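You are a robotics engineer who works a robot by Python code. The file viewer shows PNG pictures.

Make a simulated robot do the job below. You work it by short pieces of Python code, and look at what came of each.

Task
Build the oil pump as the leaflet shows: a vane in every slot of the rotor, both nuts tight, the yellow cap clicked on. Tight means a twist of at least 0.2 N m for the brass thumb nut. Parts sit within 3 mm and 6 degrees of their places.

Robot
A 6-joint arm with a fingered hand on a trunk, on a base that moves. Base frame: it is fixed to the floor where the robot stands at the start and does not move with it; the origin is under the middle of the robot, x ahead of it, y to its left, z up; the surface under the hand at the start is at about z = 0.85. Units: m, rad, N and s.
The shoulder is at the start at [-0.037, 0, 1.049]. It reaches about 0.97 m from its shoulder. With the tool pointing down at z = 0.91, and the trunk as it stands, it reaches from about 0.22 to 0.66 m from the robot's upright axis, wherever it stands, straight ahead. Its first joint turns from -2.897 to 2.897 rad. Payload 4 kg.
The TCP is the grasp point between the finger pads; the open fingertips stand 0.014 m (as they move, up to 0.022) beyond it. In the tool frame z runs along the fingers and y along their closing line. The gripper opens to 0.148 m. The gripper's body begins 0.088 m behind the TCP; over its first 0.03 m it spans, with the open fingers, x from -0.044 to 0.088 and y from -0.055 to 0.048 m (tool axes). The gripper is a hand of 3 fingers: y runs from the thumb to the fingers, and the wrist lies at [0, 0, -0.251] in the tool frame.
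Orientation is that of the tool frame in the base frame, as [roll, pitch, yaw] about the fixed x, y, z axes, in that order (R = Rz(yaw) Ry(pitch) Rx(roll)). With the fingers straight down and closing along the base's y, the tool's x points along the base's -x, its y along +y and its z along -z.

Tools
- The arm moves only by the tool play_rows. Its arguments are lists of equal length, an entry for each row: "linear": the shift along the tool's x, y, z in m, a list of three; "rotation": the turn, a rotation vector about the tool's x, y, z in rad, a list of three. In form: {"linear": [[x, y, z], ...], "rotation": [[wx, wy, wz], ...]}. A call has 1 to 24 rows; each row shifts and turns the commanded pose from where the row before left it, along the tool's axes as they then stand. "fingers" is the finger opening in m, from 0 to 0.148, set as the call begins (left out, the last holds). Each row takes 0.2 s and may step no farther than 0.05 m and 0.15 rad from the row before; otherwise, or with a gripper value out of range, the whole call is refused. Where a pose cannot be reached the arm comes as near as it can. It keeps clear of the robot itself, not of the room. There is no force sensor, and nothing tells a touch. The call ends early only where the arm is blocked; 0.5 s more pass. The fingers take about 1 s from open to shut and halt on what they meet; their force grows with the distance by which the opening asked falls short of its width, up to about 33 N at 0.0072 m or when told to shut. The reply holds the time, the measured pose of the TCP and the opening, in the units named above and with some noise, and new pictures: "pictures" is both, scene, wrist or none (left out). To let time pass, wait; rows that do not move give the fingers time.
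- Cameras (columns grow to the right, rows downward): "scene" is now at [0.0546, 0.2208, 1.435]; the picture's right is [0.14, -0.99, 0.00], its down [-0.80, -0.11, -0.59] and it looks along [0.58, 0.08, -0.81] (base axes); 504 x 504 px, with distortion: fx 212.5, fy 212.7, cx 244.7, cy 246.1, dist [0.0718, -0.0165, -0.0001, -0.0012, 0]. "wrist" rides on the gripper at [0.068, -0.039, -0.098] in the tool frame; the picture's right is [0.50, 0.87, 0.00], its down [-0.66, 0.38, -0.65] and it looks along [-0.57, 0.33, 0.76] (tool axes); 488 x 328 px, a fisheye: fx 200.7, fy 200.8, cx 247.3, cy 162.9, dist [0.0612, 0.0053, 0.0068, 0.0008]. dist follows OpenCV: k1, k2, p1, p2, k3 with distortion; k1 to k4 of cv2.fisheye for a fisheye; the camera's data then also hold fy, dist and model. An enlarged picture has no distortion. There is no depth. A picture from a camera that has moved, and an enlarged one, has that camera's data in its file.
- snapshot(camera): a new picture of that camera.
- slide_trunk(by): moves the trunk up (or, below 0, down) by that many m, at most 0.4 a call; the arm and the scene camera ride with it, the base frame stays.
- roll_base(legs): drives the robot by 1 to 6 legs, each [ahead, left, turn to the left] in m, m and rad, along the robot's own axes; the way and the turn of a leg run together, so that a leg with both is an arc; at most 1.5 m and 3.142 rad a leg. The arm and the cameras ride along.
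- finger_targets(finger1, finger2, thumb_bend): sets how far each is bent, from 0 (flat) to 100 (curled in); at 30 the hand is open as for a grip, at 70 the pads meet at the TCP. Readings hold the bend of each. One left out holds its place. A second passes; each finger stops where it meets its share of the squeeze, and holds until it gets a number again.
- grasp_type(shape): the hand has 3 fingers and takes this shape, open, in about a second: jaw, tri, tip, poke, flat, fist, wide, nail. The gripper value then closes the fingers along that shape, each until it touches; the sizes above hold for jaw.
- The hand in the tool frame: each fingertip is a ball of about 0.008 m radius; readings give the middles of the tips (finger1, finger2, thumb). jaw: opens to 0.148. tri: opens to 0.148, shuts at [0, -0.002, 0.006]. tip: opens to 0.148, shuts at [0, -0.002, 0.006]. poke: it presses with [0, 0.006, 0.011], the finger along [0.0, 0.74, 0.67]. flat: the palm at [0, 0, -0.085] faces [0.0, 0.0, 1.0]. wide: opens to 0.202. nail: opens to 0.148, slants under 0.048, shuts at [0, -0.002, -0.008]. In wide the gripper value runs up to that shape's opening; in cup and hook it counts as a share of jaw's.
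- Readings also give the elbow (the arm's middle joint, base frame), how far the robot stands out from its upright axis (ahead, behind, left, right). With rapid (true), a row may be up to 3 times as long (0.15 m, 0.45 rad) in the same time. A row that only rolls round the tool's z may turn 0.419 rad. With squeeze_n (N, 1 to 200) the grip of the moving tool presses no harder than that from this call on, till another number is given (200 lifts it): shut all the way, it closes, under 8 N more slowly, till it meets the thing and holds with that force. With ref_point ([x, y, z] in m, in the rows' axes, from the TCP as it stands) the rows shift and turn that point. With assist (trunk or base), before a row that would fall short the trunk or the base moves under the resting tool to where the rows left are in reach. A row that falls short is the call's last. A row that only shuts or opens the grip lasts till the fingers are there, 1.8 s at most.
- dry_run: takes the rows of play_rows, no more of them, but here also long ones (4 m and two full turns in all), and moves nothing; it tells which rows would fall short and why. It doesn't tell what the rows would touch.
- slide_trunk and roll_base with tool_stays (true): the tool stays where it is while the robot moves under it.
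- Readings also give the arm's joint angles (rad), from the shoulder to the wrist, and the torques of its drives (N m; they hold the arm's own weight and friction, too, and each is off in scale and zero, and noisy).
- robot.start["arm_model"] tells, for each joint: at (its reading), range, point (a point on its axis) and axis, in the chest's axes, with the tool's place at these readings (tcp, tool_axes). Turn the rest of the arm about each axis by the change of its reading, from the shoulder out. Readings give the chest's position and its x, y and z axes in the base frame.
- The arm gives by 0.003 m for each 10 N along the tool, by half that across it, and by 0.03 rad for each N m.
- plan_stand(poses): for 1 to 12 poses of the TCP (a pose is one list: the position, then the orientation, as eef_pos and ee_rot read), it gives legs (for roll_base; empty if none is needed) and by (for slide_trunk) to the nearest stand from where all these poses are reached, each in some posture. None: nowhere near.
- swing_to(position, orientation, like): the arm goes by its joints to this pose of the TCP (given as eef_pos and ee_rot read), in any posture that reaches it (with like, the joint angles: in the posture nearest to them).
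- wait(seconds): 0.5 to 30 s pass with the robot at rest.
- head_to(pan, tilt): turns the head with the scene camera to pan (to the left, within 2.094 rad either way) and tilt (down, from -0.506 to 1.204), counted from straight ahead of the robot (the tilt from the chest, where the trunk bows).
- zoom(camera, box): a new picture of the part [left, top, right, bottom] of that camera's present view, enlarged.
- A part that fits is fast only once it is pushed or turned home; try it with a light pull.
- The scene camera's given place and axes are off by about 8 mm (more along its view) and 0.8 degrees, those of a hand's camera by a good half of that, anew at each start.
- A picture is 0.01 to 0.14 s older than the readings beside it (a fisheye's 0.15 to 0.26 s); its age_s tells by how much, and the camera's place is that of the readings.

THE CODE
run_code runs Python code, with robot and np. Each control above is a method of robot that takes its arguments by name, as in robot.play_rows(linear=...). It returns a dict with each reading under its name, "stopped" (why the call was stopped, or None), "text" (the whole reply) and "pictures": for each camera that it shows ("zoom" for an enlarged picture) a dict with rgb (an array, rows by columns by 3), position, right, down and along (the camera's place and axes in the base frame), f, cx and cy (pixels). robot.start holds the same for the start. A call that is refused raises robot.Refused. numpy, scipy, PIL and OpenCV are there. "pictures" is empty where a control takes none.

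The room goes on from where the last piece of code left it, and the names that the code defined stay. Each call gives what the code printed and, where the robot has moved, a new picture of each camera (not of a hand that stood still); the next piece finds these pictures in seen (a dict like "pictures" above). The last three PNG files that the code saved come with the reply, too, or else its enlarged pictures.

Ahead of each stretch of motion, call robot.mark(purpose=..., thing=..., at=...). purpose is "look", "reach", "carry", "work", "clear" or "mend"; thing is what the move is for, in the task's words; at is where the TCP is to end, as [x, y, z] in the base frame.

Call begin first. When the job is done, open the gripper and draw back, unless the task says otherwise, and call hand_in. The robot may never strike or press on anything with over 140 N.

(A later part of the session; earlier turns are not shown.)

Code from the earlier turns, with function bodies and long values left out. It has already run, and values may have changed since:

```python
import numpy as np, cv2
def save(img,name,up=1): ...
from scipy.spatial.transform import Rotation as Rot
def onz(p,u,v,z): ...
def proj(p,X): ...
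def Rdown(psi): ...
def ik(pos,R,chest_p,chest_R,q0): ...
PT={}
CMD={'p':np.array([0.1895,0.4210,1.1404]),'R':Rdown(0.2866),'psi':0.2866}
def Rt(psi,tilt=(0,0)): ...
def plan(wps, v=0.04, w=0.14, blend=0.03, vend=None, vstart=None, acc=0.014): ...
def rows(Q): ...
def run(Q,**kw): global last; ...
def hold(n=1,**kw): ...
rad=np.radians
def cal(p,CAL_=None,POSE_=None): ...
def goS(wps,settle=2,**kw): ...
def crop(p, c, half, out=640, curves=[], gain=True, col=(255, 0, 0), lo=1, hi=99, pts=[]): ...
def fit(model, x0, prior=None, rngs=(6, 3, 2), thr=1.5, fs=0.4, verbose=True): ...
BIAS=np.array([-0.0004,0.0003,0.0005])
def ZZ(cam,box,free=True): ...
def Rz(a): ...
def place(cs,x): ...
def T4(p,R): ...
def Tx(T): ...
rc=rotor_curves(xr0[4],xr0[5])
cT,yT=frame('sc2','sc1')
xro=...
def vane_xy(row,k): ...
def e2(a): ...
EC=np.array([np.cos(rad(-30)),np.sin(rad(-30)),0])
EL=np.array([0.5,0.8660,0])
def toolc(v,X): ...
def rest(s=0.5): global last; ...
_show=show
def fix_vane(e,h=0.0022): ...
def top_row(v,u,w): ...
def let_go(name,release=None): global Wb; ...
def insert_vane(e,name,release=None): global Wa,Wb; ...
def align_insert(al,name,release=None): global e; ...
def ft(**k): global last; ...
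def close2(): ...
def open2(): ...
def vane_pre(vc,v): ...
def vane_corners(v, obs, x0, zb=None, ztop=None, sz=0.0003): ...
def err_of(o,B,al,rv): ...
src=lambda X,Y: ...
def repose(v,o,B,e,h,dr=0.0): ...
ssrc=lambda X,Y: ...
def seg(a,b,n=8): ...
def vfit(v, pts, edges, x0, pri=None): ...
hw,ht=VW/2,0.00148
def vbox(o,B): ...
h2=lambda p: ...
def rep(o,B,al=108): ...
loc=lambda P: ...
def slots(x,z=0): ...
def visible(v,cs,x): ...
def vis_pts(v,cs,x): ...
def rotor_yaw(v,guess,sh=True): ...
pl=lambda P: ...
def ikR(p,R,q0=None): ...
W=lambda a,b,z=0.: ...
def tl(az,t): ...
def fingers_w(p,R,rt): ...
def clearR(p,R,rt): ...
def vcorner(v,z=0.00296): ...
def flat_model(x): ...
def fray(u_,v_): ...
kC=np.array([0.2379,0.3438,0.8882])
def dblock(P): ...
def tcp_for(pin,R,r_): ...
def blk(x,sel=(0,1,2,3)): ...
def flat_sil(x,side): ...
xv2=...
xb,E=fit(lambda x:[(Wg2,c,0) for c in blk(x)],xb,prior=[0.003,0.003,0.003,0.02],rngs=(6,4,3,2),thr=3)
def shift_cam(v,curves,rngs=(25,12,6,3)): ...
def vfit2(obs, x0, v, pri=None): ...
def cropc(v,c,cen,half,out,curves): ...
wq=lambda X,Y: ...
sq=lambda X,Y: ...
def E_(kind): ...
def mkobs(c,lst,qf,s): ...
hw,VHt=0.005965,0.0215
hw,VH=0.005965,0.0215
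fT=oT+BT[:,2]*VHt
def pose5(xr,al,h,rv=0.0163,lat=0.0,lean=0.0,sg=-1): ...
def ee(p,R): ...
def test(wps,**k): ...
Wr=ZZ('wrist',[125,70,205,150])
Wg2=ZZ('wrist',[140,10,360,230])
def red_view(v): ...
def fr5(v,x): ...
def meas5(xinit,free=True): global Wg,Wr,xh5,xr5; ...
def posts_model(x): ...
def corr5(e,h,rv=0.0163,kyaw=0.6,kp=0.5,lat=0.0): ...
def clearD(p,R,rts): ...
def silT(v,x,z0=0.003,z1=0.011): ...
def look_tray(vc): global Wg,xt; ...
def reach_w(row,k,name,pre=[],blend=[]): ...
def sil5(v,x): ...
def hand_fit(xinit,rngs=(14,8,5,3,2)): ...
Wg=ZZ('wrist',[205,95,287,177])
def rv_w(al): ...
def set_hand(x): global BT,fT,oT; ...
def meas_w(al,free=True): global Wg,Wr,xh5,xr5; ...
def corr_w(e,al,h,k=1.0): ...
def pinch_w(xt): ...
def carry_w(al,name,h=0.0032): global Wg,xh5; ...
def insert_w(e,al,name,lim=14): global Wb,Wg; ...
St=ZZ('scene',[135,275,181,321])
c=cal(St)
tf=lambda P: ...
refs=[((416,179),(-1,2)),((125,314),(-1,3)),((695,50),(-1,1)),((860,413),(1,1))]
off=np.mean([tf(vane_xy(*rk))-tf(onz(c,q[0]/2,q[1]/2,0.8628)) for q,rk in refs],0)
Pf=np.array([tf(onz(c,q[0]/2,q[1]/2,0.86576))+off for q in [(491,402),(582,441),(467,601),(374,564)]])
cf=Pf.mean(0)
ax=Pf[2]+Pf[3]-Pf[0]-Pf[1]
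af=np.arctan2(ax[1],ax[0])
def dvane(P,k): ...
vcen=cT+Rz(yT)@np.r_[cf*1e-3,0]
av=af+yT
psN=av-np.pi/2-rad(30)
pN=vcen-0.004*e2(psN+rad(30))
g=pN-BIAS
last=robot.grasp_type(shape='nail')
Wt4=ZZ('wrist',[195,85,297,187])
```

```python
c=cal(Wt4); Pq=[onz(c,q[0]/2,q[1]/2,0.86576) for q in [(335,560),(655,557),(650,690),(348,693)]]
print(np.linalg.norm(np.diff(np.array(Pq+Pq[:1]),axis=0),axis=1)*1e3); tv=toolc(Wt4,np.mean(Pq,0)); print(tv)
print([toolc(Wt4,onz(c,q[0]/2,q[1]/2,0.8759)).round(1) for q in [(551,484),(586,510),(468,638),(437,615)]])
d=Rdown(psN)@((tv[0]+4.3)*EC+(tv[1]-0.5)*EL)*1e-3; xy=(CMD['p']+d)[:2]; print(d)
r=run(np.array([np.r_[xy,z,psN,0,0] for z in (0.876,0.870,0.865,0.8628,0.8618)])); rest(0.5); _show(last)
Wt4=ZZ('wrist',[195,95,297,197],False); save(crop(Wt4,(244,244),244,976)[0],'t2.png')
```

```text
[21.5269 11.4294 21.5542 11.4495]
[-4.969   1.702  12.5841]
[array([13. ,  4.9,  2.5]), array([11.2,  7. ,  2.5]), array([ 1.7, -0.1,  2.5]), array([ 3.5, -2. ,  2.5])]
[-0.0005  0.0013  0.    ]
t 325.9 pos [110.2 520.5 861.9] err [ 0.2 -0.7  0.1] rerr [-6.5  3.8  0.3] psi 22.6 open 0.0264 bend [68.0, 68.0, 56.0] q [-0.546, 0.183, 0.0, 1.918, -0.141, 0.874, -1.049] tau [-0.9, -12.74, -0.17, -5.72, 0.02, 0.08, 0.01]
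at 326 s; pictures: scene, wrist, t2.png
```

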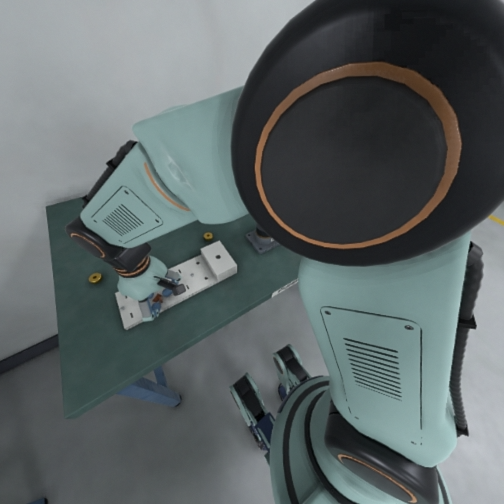

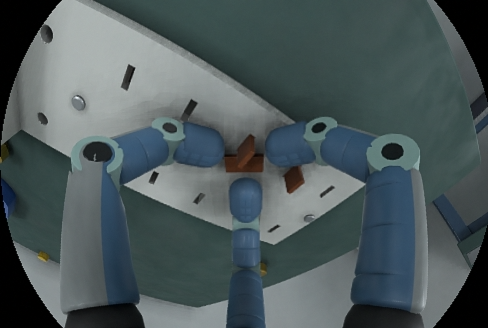

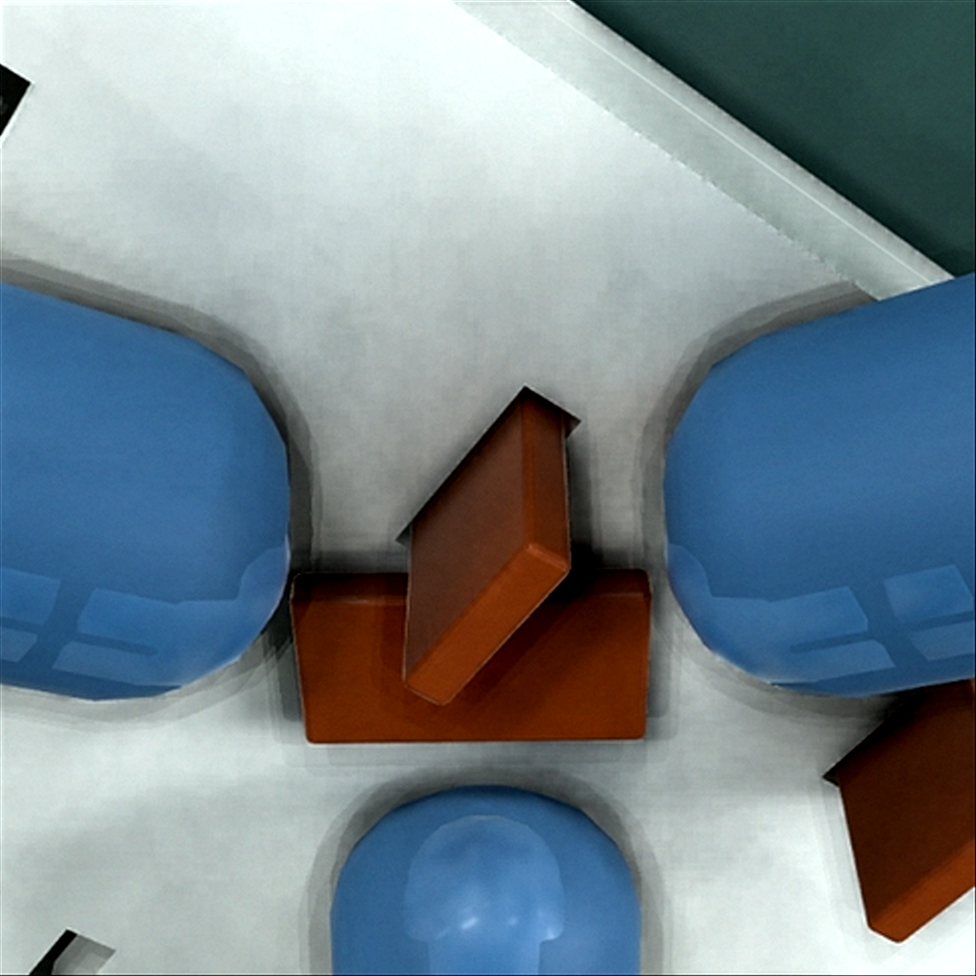

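```python
r=run(np.array([np.r_[xy,0.8614,psN,0,0]]*3),fingers=0.007,squeeze_n=5); print(last['fingertips'],last['opening']); _show(last)
sh=-(Rdown(psN)@EC)[:2]*0.001
r=run(np.array([np.r_[xy+k*sh,z,psN,0,0] for k,z in ((0,0.864),(1,0.870),(2,0.878),(2,0.884))])); rest(0.5); _show(last); print(last['fingertips'])
Wt4=ZZ('wrist',[205,110,287,192]); save(crop(Wt4,(244,244),244,976)[0],'t2.png')
```

```text
[[0.0145, 0.0081, -0.0073], [-0.0131, 0.006, -0.0087], [0.0004, -0.0156, -0.0086]] 0.0156
t 326.9 pos [110.3 520.8 861.7] err [ 0.3 -0.4  0.3] rerr [-6.5  3.8  0.3] psi 22.6 open 0.0156 bend [71.0, 72.0, 59.0] q [-0.546, 0.183, 0.0, 1.916, -0.143, 0.874, -1.049] tau [-0.86, -12.54, -0.23, -5.18, -0.05, 0.05, 0.04] 
t 328.5 pos [110.6 522.  882.5] err [-0.6 -0.8 -1.5] rerr [-8.4  3.   0.3] psi 22.6 open 0.0155 bend [72.0, 72.0, 59.0] q [-0.552, 0.159, 0.0, 1.885, -0.138, 0.932, -1.052] tau [-1.08, -13.68, -0.26, -6.39, 0.06, 0.07, 0.02] 
[[0.0128, 0.0072, -0.0097], [-0.0127, 0.0069, -0.0076], [0.0002, -0.0163, -0.0093]]
at 329 s; pictures: scene, wrist, t2.png
```

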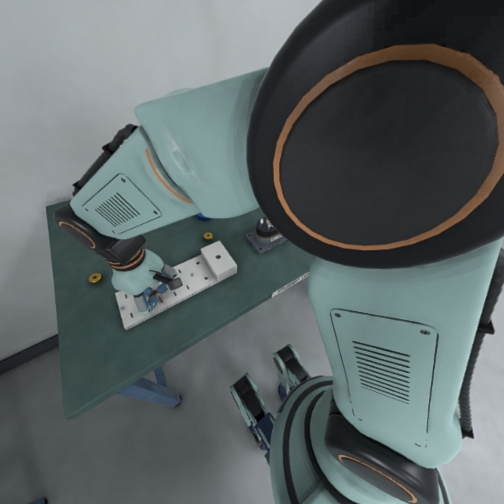

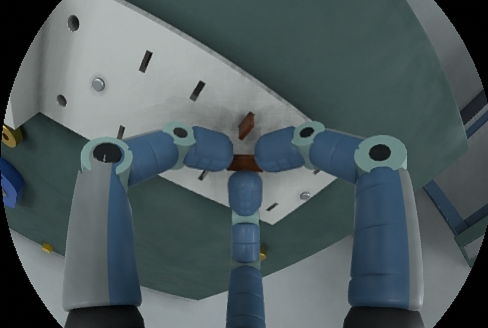

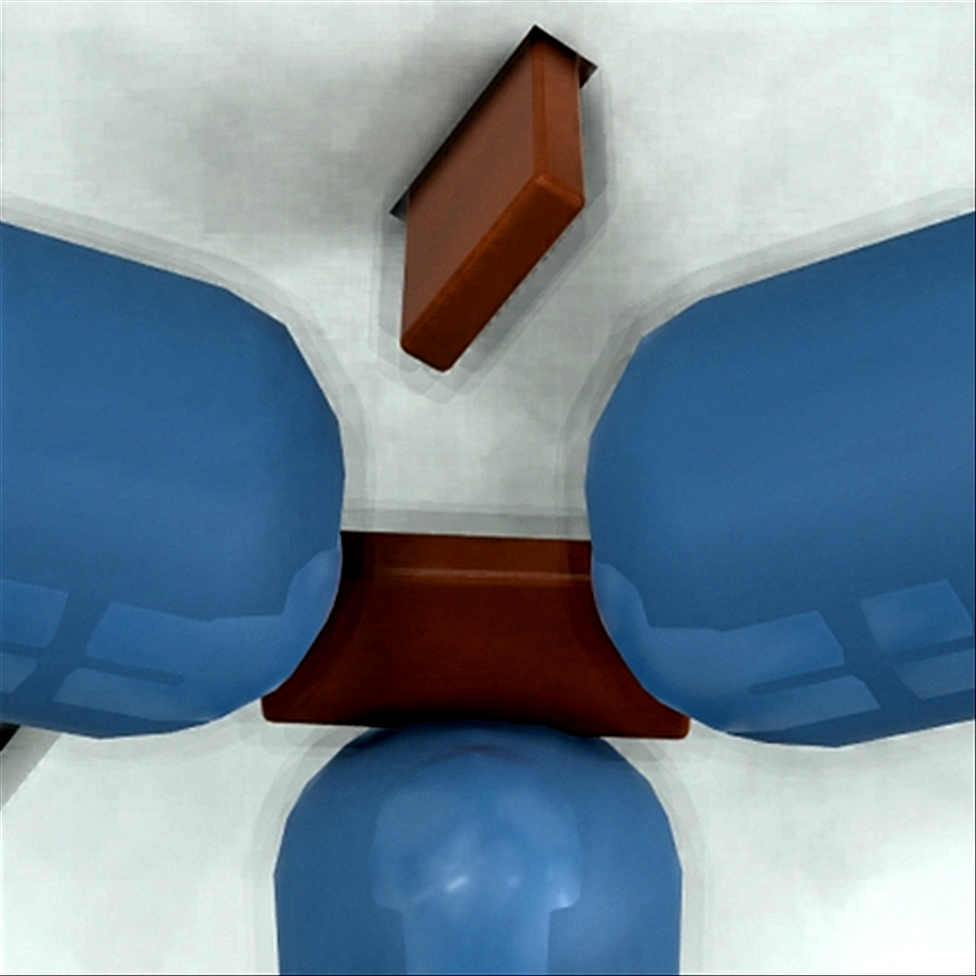

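```python
cp=np.array(last['chest position']);cRm=np.array(last['chest axes']).T
kL=np.array([0.2205,0.4011,0.8882])
for nm,K,a in (('FR',kC,rad(-28.2)),('FL',kL,rad(61.8))):
  for tk in (55,58,60):
    Rg=Rt(a-rad(30),tl(a,rad(tk))); pg=tcp_for(K+0.002*e2(a)+[0,0,0.0015],Rg,14.5)
    q2,_=ik(pg,Rg,cp,cRm,np.array([0.0,0.7,0,1.3,0.0,1.8,-0.7-(a+0.4)])); q3,_=ik(pg-0.035*Rg[:,2]+[0,0,0.02],Rg,cp,cRm,q2); print(nm,tk,q2.round(2),q3.round(2))
p_,ps_,t_,R_=None,None,None,None
print(PT['nut1'],PT['uN'])
```

```text
FR 55 [ 0.23  0.72  0.    1.17  0.51  1.91 -0.56] [ 0.26  0.75  0.    0.98  0.52  2.06 -0.51]
FR 58 [ 0.23  0.75  0.    1.14  0.53  1.96 -0.56] [ 0.26  0.79  0.    0.94  0.55  2.1  -0.5 ]
FR 60 [ 0.24  0.77  0.    1.12  0.54  1.99 -0.56] [ 0.26  0.82  0.    0.91  0.57  2.14 -0.49]
FL 55 [-0.36  0.79  0.    1.03 -0.44  2.02 -1.45] [-0.39  0.86  0.    0.78 -0.48  2.19 -1.52]
FL 58 [-0.37  0.83  0.    0.99 -0.47  2.07 -1.46] [-0.39  0.91  0.    0.72 -0.51  2.25 -1.54]
FL 60 [-0.37  0.86  0.    0.96 -0.48  2.1  -1.46] [-0.39  0.94  0.    0.68 -0.53  2.29 -1.56]
[0.2857 0.3719 0.8654] [0.3775 0.3665 0.8687]
at 329 s; pictures: none, as the robot has not moved
```

```python
aK=rad(-28.2); psK=aK+rad(60); tv=np.array([-4.8,0.4])
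vK=kC-0.0045*e2(aK); gK=vK-Rdown(psK)@(tv[0]*EC+tv[1]*EL)*1e-3-BIAS; gK[2]=0.8900
robot.mark(purpose='mend',thing='vane 8 (onto the tray block for a regrip)',at=[gK[0],gK[1],0.888])
p0=CMD['p'].copy()
r=goS([(np.r_[p0[:2]+[0.01,-0.01],0.902],psN),(np.r_[gK[:2],0.902],psK),(gK,psK)],blend=[0.012,0.007],vstart=0.008,vend=0.004,acc=0.012,settle=0)
rest(0.5); _show(last); print(last['fingertips'])
Wk=ZZ('wrist',[195,95,297,197]); Wk3=ZZ('wrist',[190,20,430,260]); Sk=ZZ('scene',[200,228,240,268]); save(np.hstack([crop(Wk,(244,244),244,976)[0],crop(Sk,(252,252),252,976)[0]]),'t2.png')
```

```text
t 331.3 pos [232.8 339.9 889. ] err [ 0.4 -1.3 -1. ] rerr [-8.6 -0.6  0.6] psi 31.8 open 0.0154 bend [72.0, 72.0, 59.0] q [-0.031, 0.138, 0.0, 1.85, -0.019, 0.946, -1.798] tau [0.14, -14.17, -0.27, -6.57, 0.05, 0.09, 0.03] 
[[0.0129, 0.0075, -0.0084], [-0.0121, 0.0072, -0.0092], [-0.0002, -0.0162, -0.0083]]
at 331 s; pictures: scene, wrist, t2.png
```

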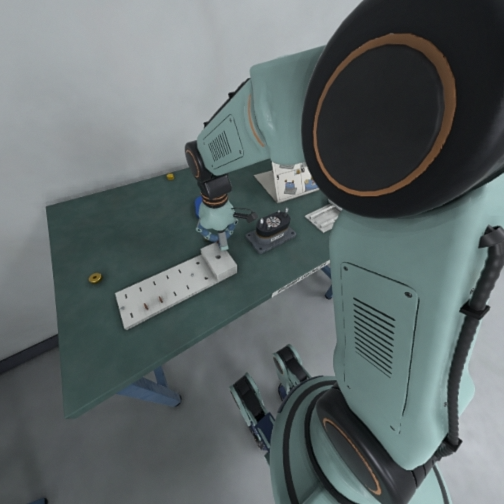

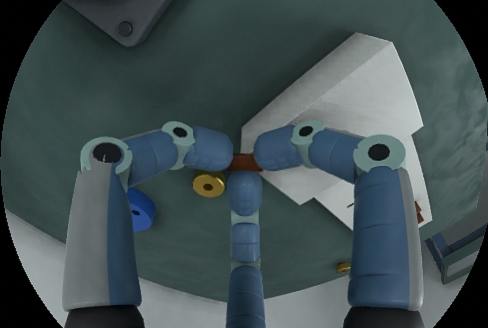

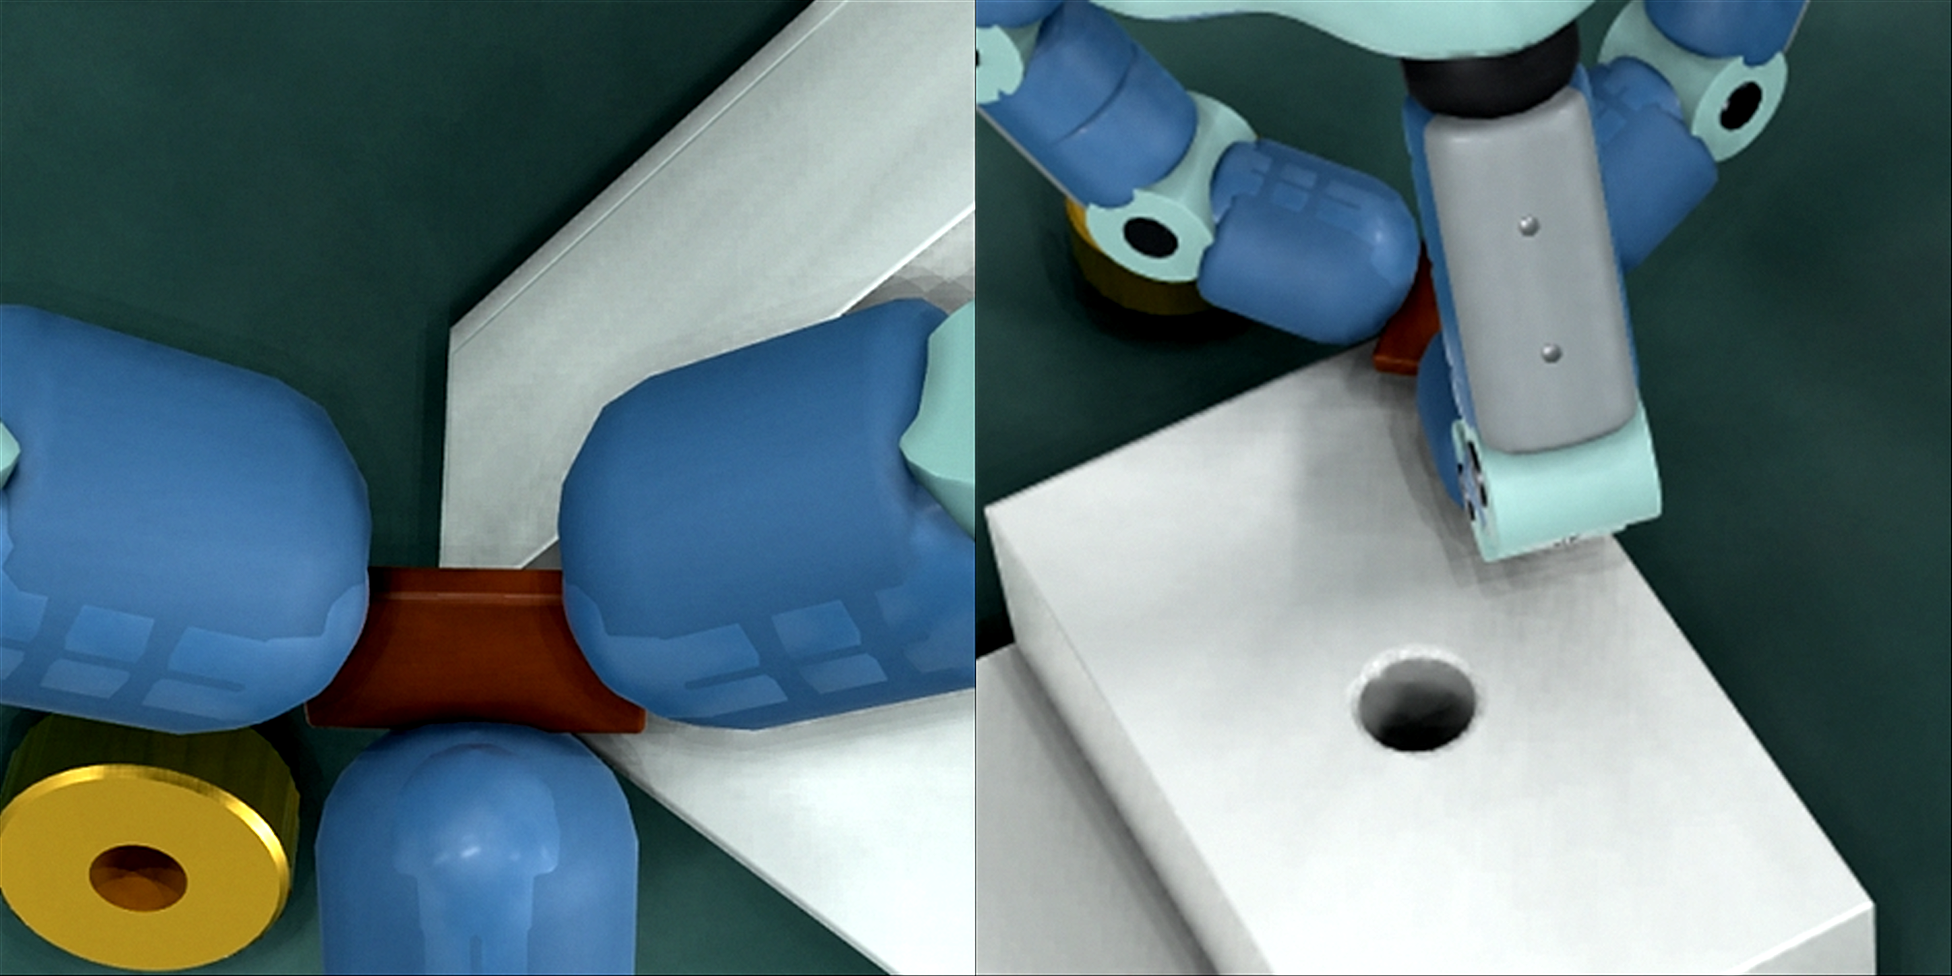

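```python
c=cal(Wk); ap=toolc(Wk,onz(c,439.6/2,631.8/2,0.8882)); ft_=toolc(Wk,onz(c,476/2,730/2,Wk['tp'][2]+0.0022)); print(ap,ft_)
dEC=ap[0]-(ft_[0]+5.9); dEL=(ap[1]+4.6)-ft_[1]; print(dEC,dEL)
p=CMD['p']+Rdown(psK)@(dEC*EC+dEL*EL)*1e-3
r=run(np.array([np.r_[p[:2],0.8898,psK,0,0],np.r_[p[:2],0.8888,psK,0,0]]))
r=hold(2,fingers=0.028,squeeze_n=33); rest(0.5); _show(last); print(last['fingertips'])
Wk=ZZ('wrist',[195,95,297,197]); save(crop(Wk,(244,244),244,976)[0],'t2.png')
```

```text
[-4.6619 -2.0133  1.3407] [-9.8993  0.2603 -2.2433]
-0.6625799638174064 2.3263705582768464
t 333.6 pos [231.3 341.9 888.3] err [ 0.6 -1.  -0.5] rerr [-8.6 -0.6  0.6] psi 31.8 open 0.028 bend [68.0, 68.0, 55.0] q [-0.037, 0.136, 0.0, 1.855, -0.019, 0.942, -1.791] tau [-0.02, -14.04, -0.32, -6.64, 0.07, 0.03, 0.04] 
[[0.019, 0.0102, -0.0084], [-0.0195, 0.0113, -0.0086], [0.0004, -0.0224, -0.009]]
at 334 s; pictures: scene, wrist, t2.png
```

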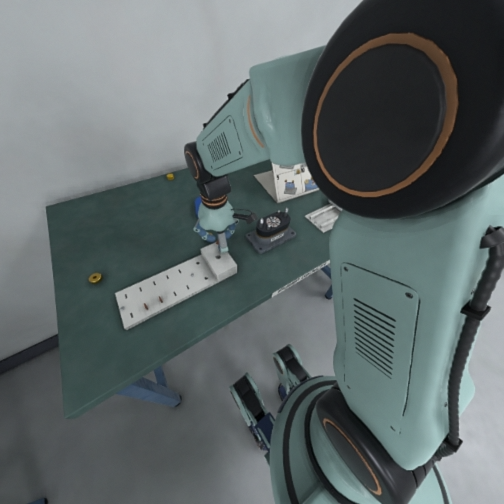

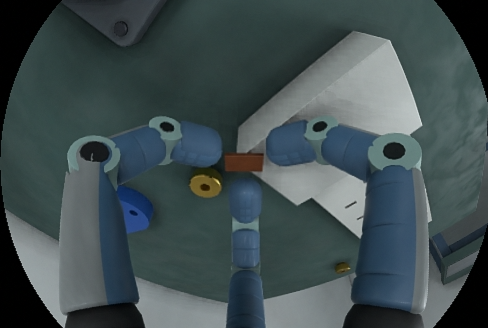

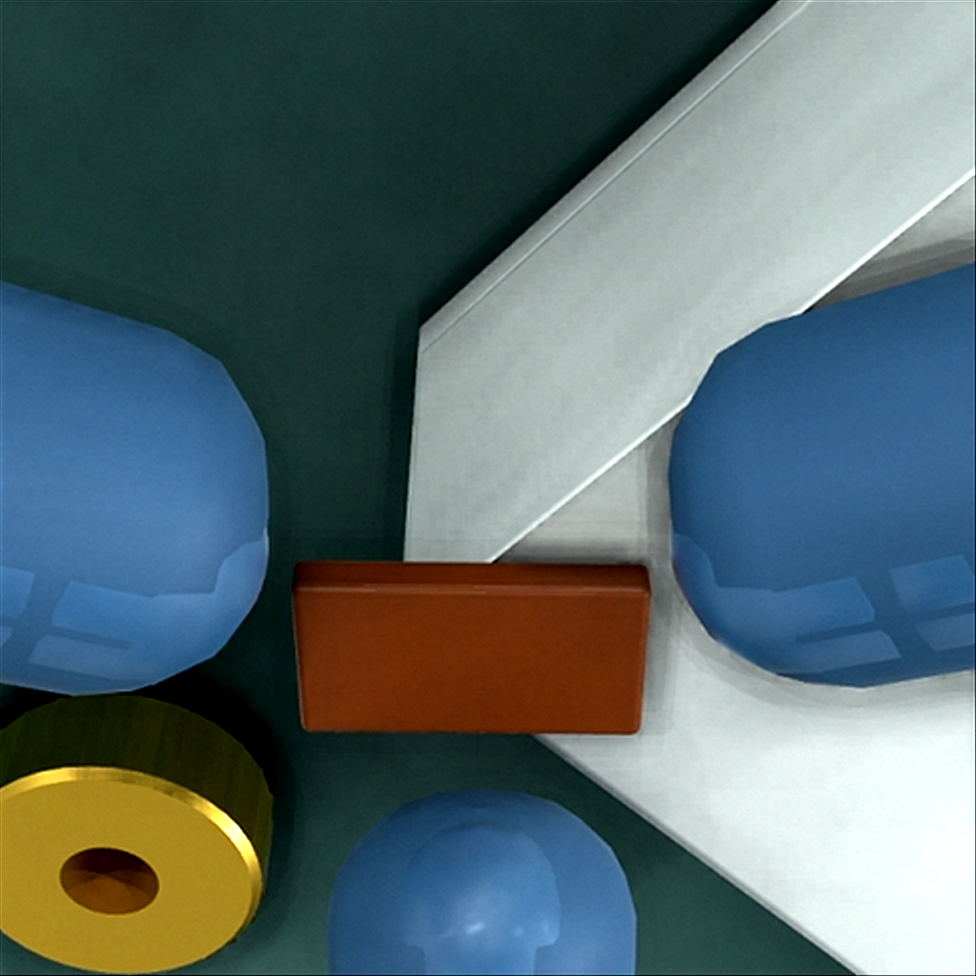

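```python
c=cal(Wk); ap=onz(c,403/2,635/2,0.8882); kC2=np.array([0.2372,0.3431,0.8882])
Pc=[onz(c,q[0]/2,q[1]/2,0.8882+0.00296)-ap+kC2 for q in [(652,588),(291,586),(303,732),(641,734)]]
vcen=np.mean(Pc,0); axv=(Pc[2]+Pc[1]-Pc[0]-Pc[3]); av=np.arctan2(axv[1],axv[0]); print(vcen*1e3,np.degrees(av))
TK=rad(58); psG=av-rad(30); RG=Rt(psG,tl(av,TK)); pin=vcen+(0.01075-0.0035)*e2(av)-[0,0,0.0015]; pG=tcp_for(pin,RG,14.5)
robot.mark(purpose='mend',thing='vane 8 (regrip across its width)',at=pG.tolist())
r=goS([(CMD['p']+[0,0,0.05],CMD['psi'])],vstart=0.006,acc=0.012,settle=0)
last=robot.grasp_type(shape='jaw')
last=robot.roll_base(legs=[[0.08,0,0]],tool_stays=True); print(last['stopped'],last['robot x, y, heading'],(np.array(last['eef_pos'])-CMD['p'])*1e3)
zb=-RG[:,2]
r=goS([(pG-BIAS+0.035*zb+[0,0,0.02],psG,tl(av,TK)),(pG-BIAS+0.010*zb+[0,0,0.002],psG,tl(av,TK))],blend=0.012,vend=0.004,acc=0.010,settle=0,fingers=0.0225,squeeze_n=33)
rest(0.6); _show(last); print(last['fingertips'])
def flat_sil(x,side=0):
    t=np.linspace(-0.75,0.75,14); a,b=VHt/2-0.0001,hw
    return place([np.c_[t*a,0*t+b,0*t-0.0003],np.c_[t*a,0*t-b,0*t-0.0003],np.c_[0*t-a,t*b,0*t-0.0001],np.c_[0*t+a,t*b,0*t-0.00286]],x)
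def look_blk(x0):
    global Wg,Wg2,xb,xv2
    Wg=ZZ('wrist',[205,95,287,177]); Wg2=ZZ('wrist',[130,0,360,230])
    xb,E=fit(lambda x:[(Wg2,c,0) for c in blk(x)],np.r_[kC2,rad(16.65)],prior=[0.003,0.003,0.003,0.02],rngs=(6,4,3,2),thr=3)
    xv2,E=fit(lambda x:[(Wg,c,0) for c in flat_sil(x)],np.r_[x0[:2],xb[2]+0.00296,x0[3]],prior=[0.003,0.003,0.00001,0.05],rngs=(20,12,8,4,2),thr=3)
    out=[]
    for t in last['fingertips']:
        P=Wg['tp']+Wg['tR']@np.array(t)-xv2[:3]; out.append(np.array([P@e2(xv2[3]),P@e2(xv2[3]+np.pi/2),P[2]])*1e3); print(out[-1].round(1))
    save(crop(Wg,(244,244),244,976,curves=flat_sil(xv2))[0],'t3.png'); return np.array(out)
tips=look_blk(np.r_[vcen,av])
```

```text
[233.2402 344.9493 891.16  ] -28.96898294078137
None [-0.1004, 0.2315, 0.287] [ 0.3187 -0.8904 -0.6   ]
t 342.5 pos [256.  332.2 893. ] err [ 0.8 -0.5 -0.5] rerr [-7.1 -4.  -3.2] psi -59.0 open 0.0222 bend [64.0, 64.0, 64.0] q [0.283, 0.555, 0.0, 1.508, 0.476, 1.813, -0.677] tau [1.29, -19.21, -0.11, -5.47, 0.4, 0.82, 0.0] 
[[0.0157, 0.0091, 0.0063], [-0.0174, 0.0094, 0.0056], [-0.0001, -0.0187, 0.0063]]
n 99 inl 0.99 med 0.12 x [237.67 343.66 888.08 293.18] sd [0.07 0.1  0.07 1.43]
n 56 inl 1.0 med 0.18 x [ 233.94  345.92  891.04 -508.16] sd [0.01 0.01 0.01 1.75]
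[15.2 14.6  6.7]
[ 31.2  -1.7 -17.3]
[ 15.1 -17.4   6.9]
at 343 s; pictures: scene, wrist, t3.png
```

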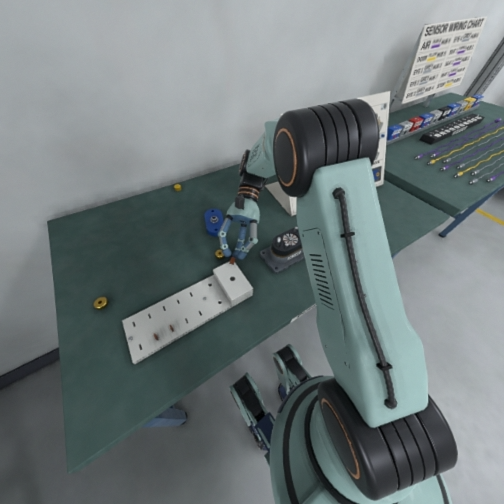

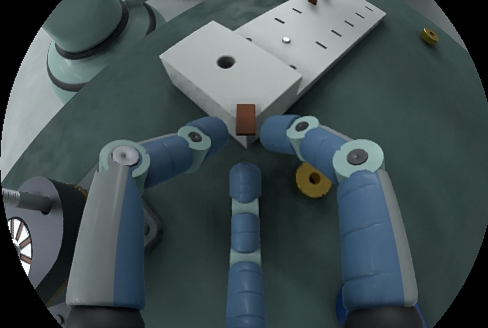

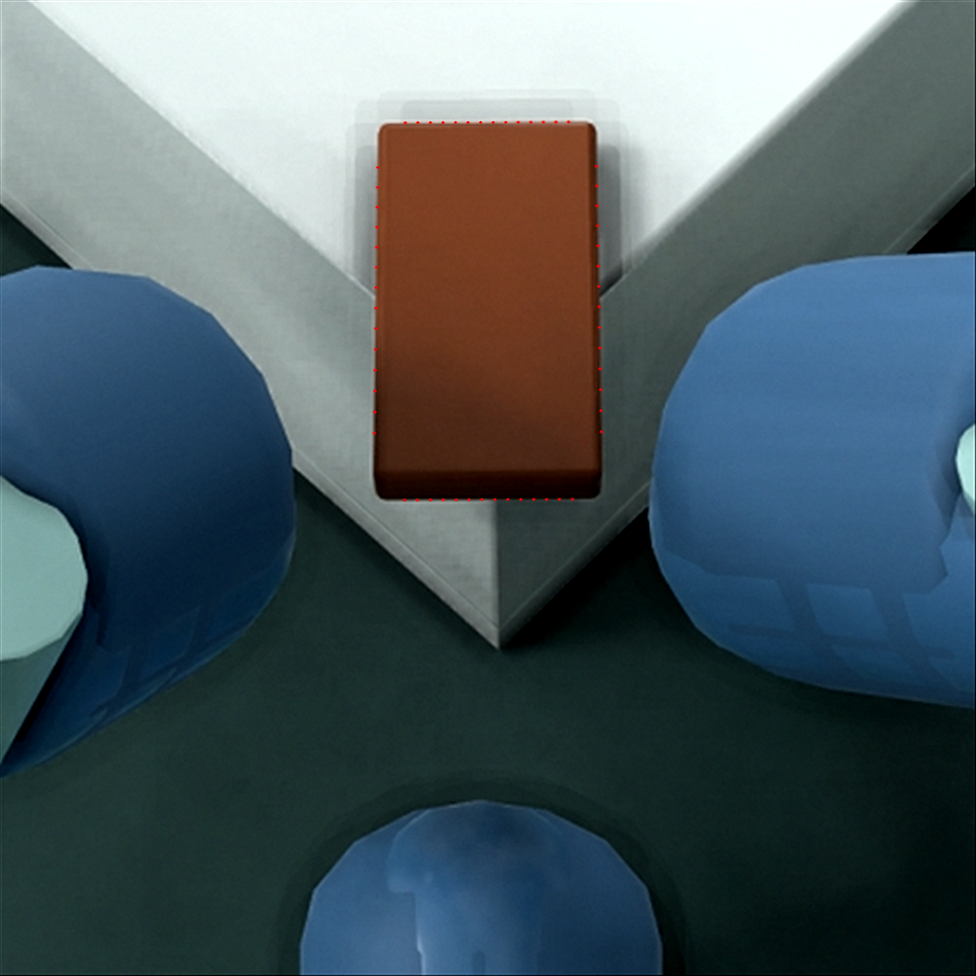

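```python
av=xv2[3]; pg=CMD['p']-0.0086*e2(av)+0.0008*e2(av+np.pi/2)-[0,0,0.00765]
r=goS([(pg,psG,CMD['tilt'])],v=0.005,vend=0.002,vstart=0.004,settle=0); rest(0.6); _show(last)
tips=look_blk(xv2)
```

```text
t 344.0 pos [249.9 336.6 884.5] err [ 1.8 -1.  -1.3] rerr [-7.1 -4.  -3.2] psi -59.0 open 0.0222 bend [64.0, 64.0, 64.0] q [0.274, 0.552, 0.0, 1.545, 0.48, 1.782, -0.686] tau [1.05, -18.6, -0.33, -5.34, 0.41, 0.8, -0.01] 
n 99 inl 1.0 med 0.14 x [238.38 343.47 888.14 292.21] sd [0.06 0.09 0.06 1.33]
n 56 inl 0.98 med 0.12 x [ 234.66  345.7   891.1  -511.22] sd [0.01 0.01 0.01 1.48]
[ 6.5 15.  -1. ]
[ 22.5  -1.3 -25. ]
[  6.5 -16.9  -0.8]
at 344 s; pictures: scene, wrist, t3.png
```

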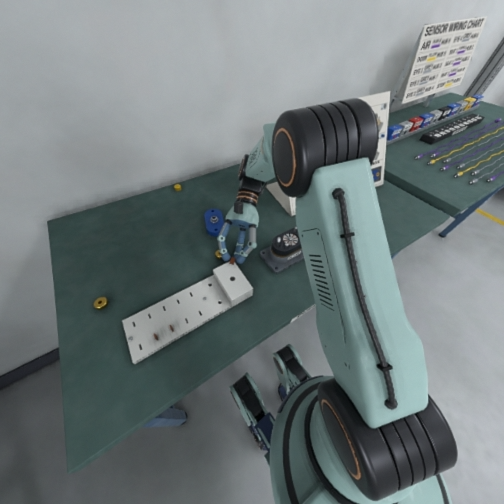

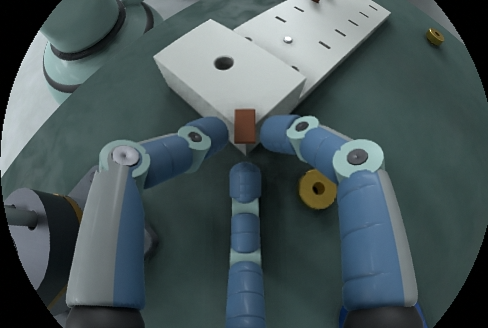

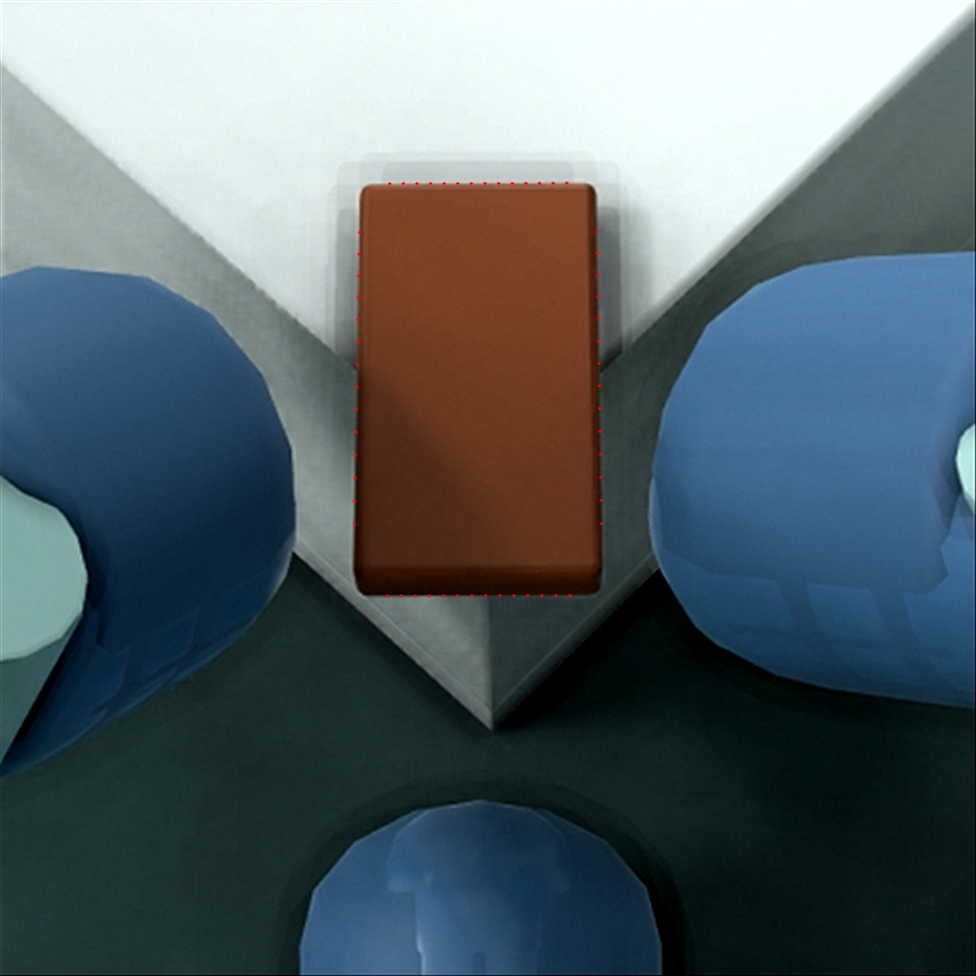

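```python
pg=CMD['p'].copy()
r=run(np.array([np.r_[pg+[0,0,z],psG,CMD['tilt']] for z in (0,0.0006,0.0012)]),fingers=0.009,squeeze_n=5); print(last['fingertips'],last['opening'])
r=run(np.array([np.r_[pg+[0,0,z],psG,CMD['tilt']] for z in (0.0025,0.005)])); rest(0.5); _show(last); print(last['fingertips'])
Wg=ZZ('wrist',[205,95,287,177]); Wg2=ZZ('wrist',[130,0,360,230]); Sg=ZZ('scene',[212,243,252,283])
xb,E=fit(lambda x:[(Wg2,c,0) for c in blk(x)],xb,prior=[0.003,0.003,0.003,0.02],rngs=(6,4,3,2),thr=3)
bc=blk(xb); cS=shift_cam(Sg,[bc[0][:12],bc[3][3:],place([np.c_[np.linspace(-0.04,-0.005,15),np.full(15,0.06)]],xb)[0]])
xh5=hand_fit(np.r_[0.0042,0.0008,0.0032,-0.64,0,0],(20,12,6,3,2)); o,B=fr5(Wg,xh5)
for t in last['fingertips']: print('tip in vane',(B.T@(Wg['tp']+Wg['tR']@np.array(t)-o)*1e3).round(1))
cor=np.array([o+B@np.array([a*hw,b*ht,c_*VHt]) for a in (-1,1) for b in (-1,1) for c_ in (0,1)])
save(np.hstack([crop(Wg,(244,205),150,900,curves=sil5(Wg,xh5))[0],cropc(Sg,cS,(250,220),70,900,[cor])]),'t3.png')
```

```text
[[0.0109, 0.0088, 0.0047], [-0.0058, 0.0034, 0.003], [0.0, -0.0139, 0.005]] 0.014
t 346.7 pos [249.1 335.4 890. ] err [ 1.  -2.2 -0.8] rerr [-7.1 -4.  -3.2] psi -59.0 open 0.013 bend [67.0, 71.0, 66.0] q [0.274, 0.543, 0.0, 1.541, 0.48, 1.791, -0.681] tau [1.12, -18.6, -0.15, -5.46, 0.39, 0.82, 0.03] 
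[[0.0116, 0.0077, 0.0046], [-0.0058, 0.0034, 0.003], [-0.0002, -0.0141, 0.0065]]
n 99 inl 0.98 med 0.14 x [237.6  343.42 888.26 291.52] sd [0.06 0.1  0.06 1.41]
n 49 inl 0.9 med 0.11 x [-0.1   0.44] sd [0.02 0.02]
n 48 inl 1.0 med 0.17 x [   4.89    0.32    2.49 -676.86  -42.81   23.51] sd [ 0.19  0.06  0.24  9.34  4.09 12.61]
tip in vane [-12.  -0.   3.]
tip in vane [-0.2 -9.4 -6.9]
tip in vane [12.8 -1.3  3.8]
at 347 s; pictures: scene, wrist, t3.png
```

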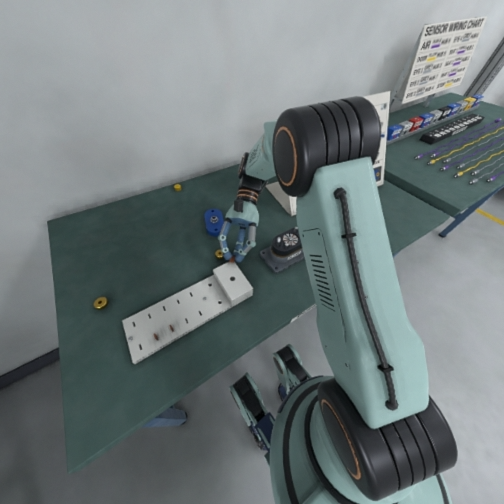

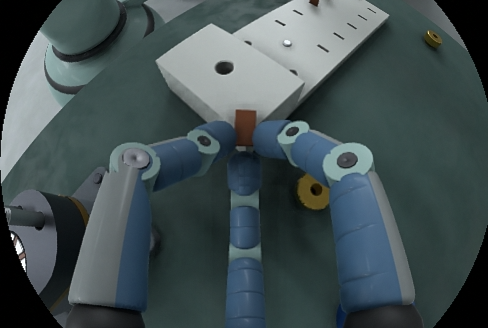

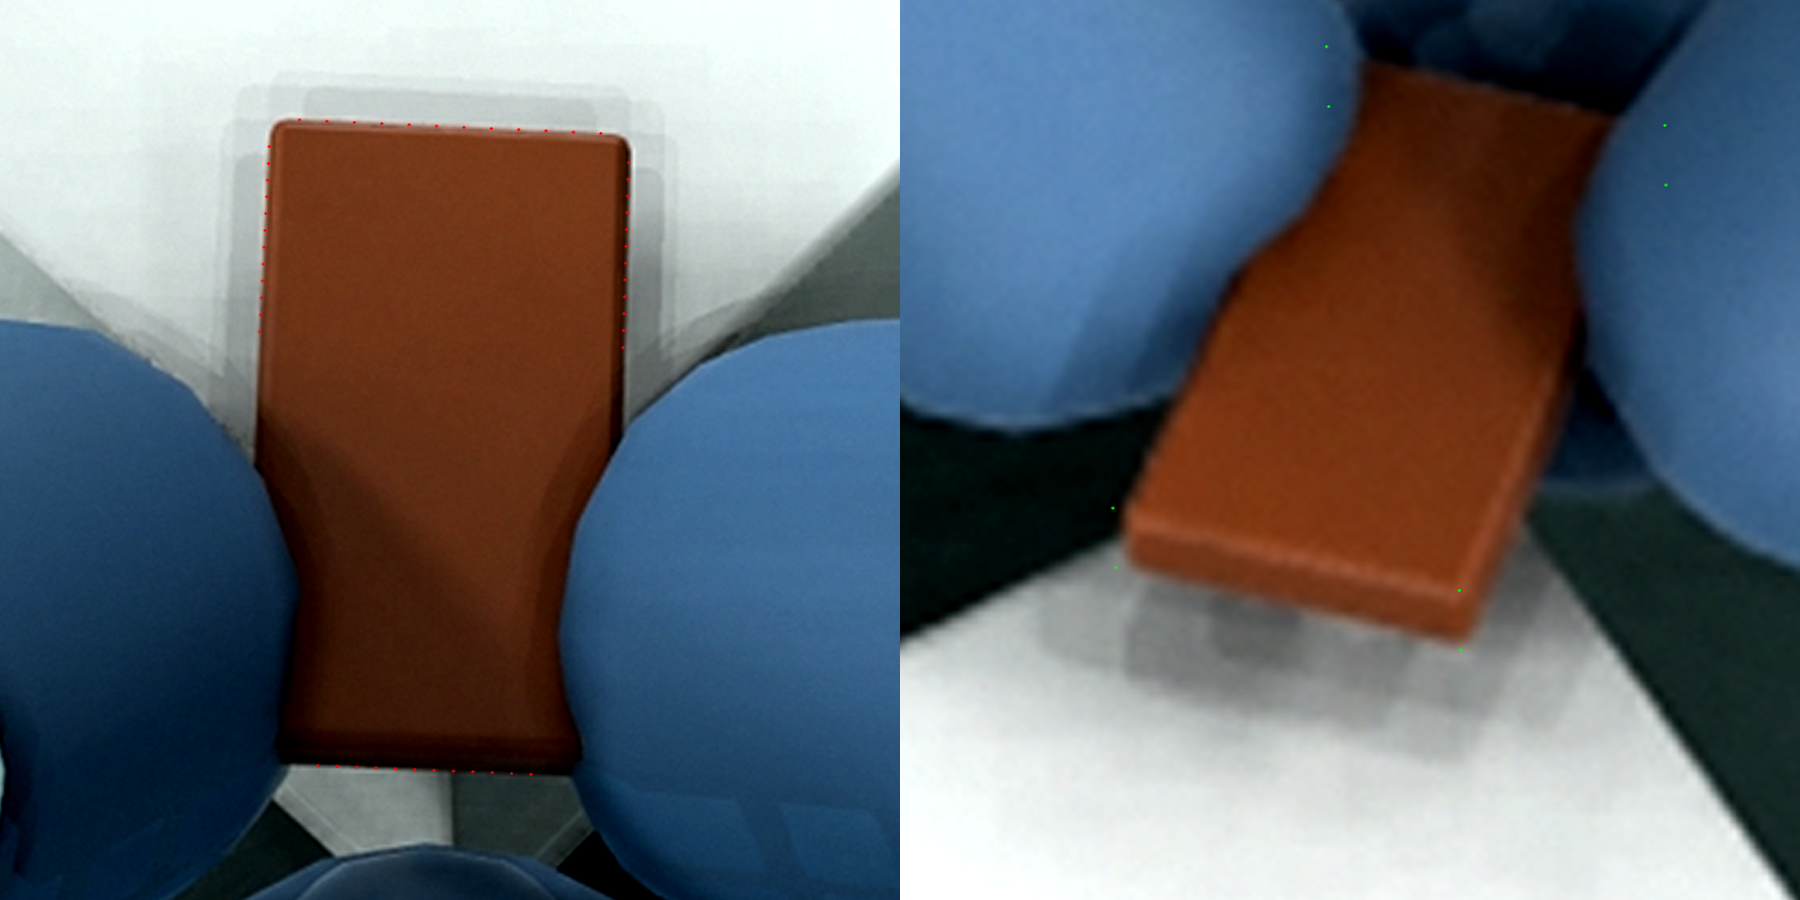

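```python
set_hand(xh5); cp=np.array(last['chest position']);cRm=np.array(last['chest axes']).T
p5,ps5,t5,R5=pose5(xro,216,0.004,rv_w(216),sg=1); print(np.degrees(ps5),t5,[clearD(p5+[0,0,h],R5,(13.2,7,13.2)) for h in (0.015,0,-0.009)],clearD(p5-[0,0,0.009],R5,(17.5,14,17.5)))
p0=CMD['p'].copy()
wps=[(p0+[0.004,0,0.03],CMD['psi'],CMD['tilt']),(np.array([0.262,0.28,0.99]),rad(-75),(CMD['tilt']+t5)*0.5),(p5-BIAS+[0,0,0.045],ps5,t5),(p5-BIAS,ps5,t5)]
Q=plan(wps,blend=[0.02,0.04,0.02],vstart=0.005,vend=0.004,acc=0.010); q=np.array(last['joint angles'])
for qq in Q:
    R=Rt(qq[3],qq[4:6]); q,er=ikR(qq[:3],R,q); print((qq[:3]*1e3).round(),q.round(2),clearR(qq[:3],R,13.3),((qq[:3]+R@fT)*1e3).round())
lin,rot=rows(np.vstack([Q,Q[-1]-[0,0,0.01,0,0,0]])); print(robot.dry_run(linear=lin,rotation=rot)['text'][:400])
```

```text
-96.87518666542427 [-0.6398 -0.2229] [['f1:28.0(post3,h0)', 'f2:26.7(post3,h0)', 'th:20.4(post0,h24)'], ['f1:21.2(post3,h0)', 'f2:14.4(post3,h0)', 'th:11.5(post0,h28)'], ['f1:20.3(post3,h0)', 'f2:9.1(post3,h0)', 'th:6.6(post2,h24)']] ['f1:23.3(post3,h0)', 'f2:7.3(post3,h0)', 'th:3.9(post2,h22)']
[249. 338. 901.] [ 0.28  0.53  0.    1.53  0.48  1.82 -0.67] 56.2 [227. 351. 906.]
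[252. 336. 920.] [ 0.28  0.5   0.    1.51  0.48  1.85 -0.64] 58.1 [230. 350. 925.]
[254. 329. 931.] [ 0.27  0.44  0.    1.52  0.43  1.81 -0.58] 60.4 [231. 343. 934.]
[255. 320. 942.] [ 0.26  0.37  0.    1.54  0.36  1.76 -0.51] 65.3 [233. 334. 941.]
[257. 310. 954.] [ 0.24  0.3   0.    1.56  0.28  1.7  -0.42] 66.4 [235. 325. 949.]
[258. 301. 965.] [ 0.22  0.23  0.    1.58  0.2   1.65 -0.34] 64.4 [238. 315. 957.]
[260. 291. 977.] [ 0.19  0.17  0.    1.61  0.11  1.6  -0.24] 60.2 [240. 305. 965.]
[261. 280. 986.] [ 0.15  0.11  0.    1.64  0.02  1.54 -0.14] 55.6 [243. 293. 971.]
[262. 267. 990.] [ 0.13  0.05  0.    1.7  -0.08  1.47 -0.03] 48.4 [246. 279. 973.]
[262. 251. 991.] [ 0.1  -0.    0.    1.77 -0.18  1.39  0.09] 38.8 [248. 262. 971.]
[262. 236. 991.] [ 0.07 -0.05  0.    1.84 -0.3   1.31  0.22] 32.5 [250. 245. 969.]
[261. 220. 992.] [ 0.04 -0.1   0.    1.92 -0.42  1.24  0.38] 30.5 [253. 227. 968.]
[261. 205. 993.] [ 0.02 -0.13  0.    1.99 -0.56  1.18  0.54] 33.5 [256. 210. 967.]
[261. 190. 993.] [-0.01 -0.16  0.    2.07 -0.69  1.14  0.72] 39.5 [259. 193. 967.]
[261. 181. 976.] [-0.02 -0.15  0.    2.15 -0.8   1.08  0.87] 29.4 [260. 184. 949.]
[261. 181. 957.] [-0.02 -0.13  0.    2.17 -0.82  1.04  0.91] 16.2 [260. 184. 931.]
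[261. 181. 948.] [-0.02 -0.11  0.    2.19 -0.83  1.02  0.94] 11.7 [260. 184. 922.]
every row is in reach
fingertips at the last pose, as now bent (base frame): [[0.27, 0.186, 0.931], [0.264, 0.173, 0.942], [0.248, 0.177, 0.93]]
at 347 s; pictures: scene, wrist
```

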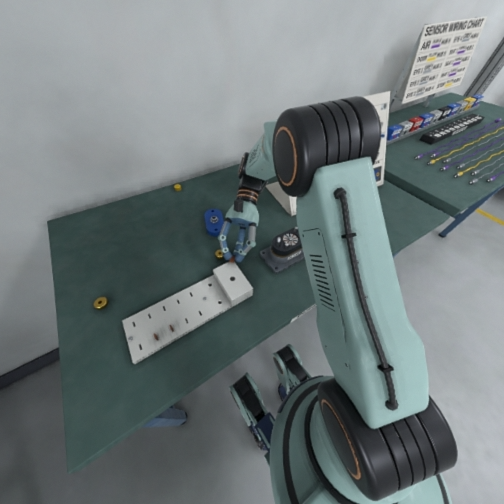

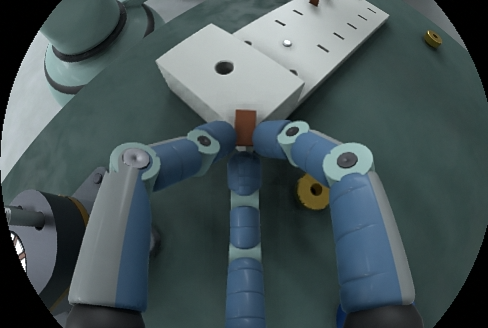

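```python
robot.mark(purpose='mend',thing='vane 8 (into its slot)',at=(p5-[0,0,0.009]).tolist())
r=run(Q); rest(0.7); _show(last)
def meas_l(al,sg):
    global Wg,Wr,xr5,xh5
    Wg=ZZ('wrist',[205,85,287,167]); c=cal(Wg); uv=proj(c,xro[:3])[0]; cx_=246+(uv[0]-244)*82/488; cy_=126+(uv[1]-244)*82/488
    Wr=ZZ('wrist',[round(cx_-45),round(cy_-45),round(cx_+45),round(cy_+45)]); c=cal(Wr)
    xh5=hand_fit(xh5,(18,10,5,3,2))
    xr5=xro.copy()
    for it in range(2):
        cs=[]; st=proj(c,xr5[:3]+[0,0,0.003])[0]; o,B=fr5(Wr,xh5); vv=proj(c,np.array([o+B@[hw,ht,VHt],o+B@[-hw,ht,VHt]]))
        sp=proj(c,np.array([np.r_[PT['sL'][:2],0.9183],PT['sL']]))
        cv=vis_pts(Wr,rc,xr5)
        for cu,cw in zip(cv,place(cv,xr5)):
            uv=proj(c,cw); ds=np.abs(uv[:,0]-np.interp(uv[:,1],sp[:,1],sp[:,0]))
            ok=(np.hypot((uv[:,0]-st[0])/62,(uv[:,1]-st[1])/50)>1)&~((uv[:,0]<vv[1,0]+6)&(uv[:,0]>vv[0,0]-6)&(uv[:,1]>vv[1,1]-8))&(ds>75)
            if ok.sum()>=2: cs.append(cu[ok])
        xr5,E=fit(lambda x:[(Wr,c_,0) for c_ in place(cs,x)],xr5,prior=[0.002,0.002,0.002,0.01],rngs=(12,8,5,3,2) if it==0 else (3,2),thr=4,verbose=it==1)
    o,B=fr5(Wg,xh5); a=xr5[3]+rad(al); u,n=e2(a),e2(a+sg*np.pi/2); d=o+B[:,2]*VHt-xr5[:3]; w=B[:,0]*np.sign(B[:,0]@u)
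    e=dict(rad=d@u,lat=d@n,h=d[2],yaw=np.arctan2(w@n,w@u),roll=B[:,2]@n,pitch=B[:,2]@u); print({k:round(float(v)*1e3,2) for k,v in e.items()},'want',round(rv_w(al)*1e3,2))
    save(np.hstack([crop(Wg,(244,244),200,900,curves=sil5(Wg,xh5))[0],crop(Wr,(244,244),230,900,curves=place(cs,xr5))[0]]),'t3.png')
    return e
def corr_w(e,al,h,k=1.0,sg=-1):
    o,B=fr5(Wg,xh5); ft_=Wg['tR'].T@(o+B[:,2]*VHt-Wg['tp']); a=xr5[3]+rad(al); u,n=e2(a),e2(a+sg*np.pi/2)
    R0=Rt(CMD['psi'],CMD['tilt']); zz=np.array([0,0,-1.])
    dR=Rot.from_rotvec(-k*(e['yaw']*np.cross(u,n)+e['pitch']*np.cross(zz,u)+e['roll']*np.cross(zz,n))).as_matrix()
    x=Tx(T4(np.zeros(3),dR@R0@Rdown(0).T)); x[3]+=2*np.pi*np.round((CMD['psi']-x[3])/(2*np.pi)); R1=Rt(x[3],x[4:6])
    return np.r_[CMD['p']+(R0-R1)@ft_-(e['rad']-rv_w(al))*u-e['lat']*n+[0,0,h-e['h']],x[3:6]]
e=meas_l(216,1)
```

```text
t 351.1 pos [260.4 180.6 948.7] err [-0.5 -0.8  0.4] rerr [-4.   0.4  3.3] psi -96.9 open 0.0124 bend [67.0, 71.0, 66.0] q [-0.023, -0.115, 0.0, 2.19, -0.836, 1.025, 0.937] tau [0.3, -9.32, -0.32, -6.33, -0.38, 0.34, -0.01] 
n 46 inl 1.0 med 0.13 x [   5.36    0.39    2.9  -673.61   13.18  -15.66] sd [ 0.19  0.06  0.23  8.83  3.96 12.24]
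n 31 inl 0.68 med 0.31 x [ 245.79  178.89  917.88 2915.98] sd [0.03 0.11 0.06 2.42]
{'rad': 13.34, 'lat': -1.7, 'h': 3.87, 'yaw': 4.31, 'roll': -5.36, 'pitch': -57.82} want 14.63
at 351 s; pictures: scene, wrist, t3.png
```

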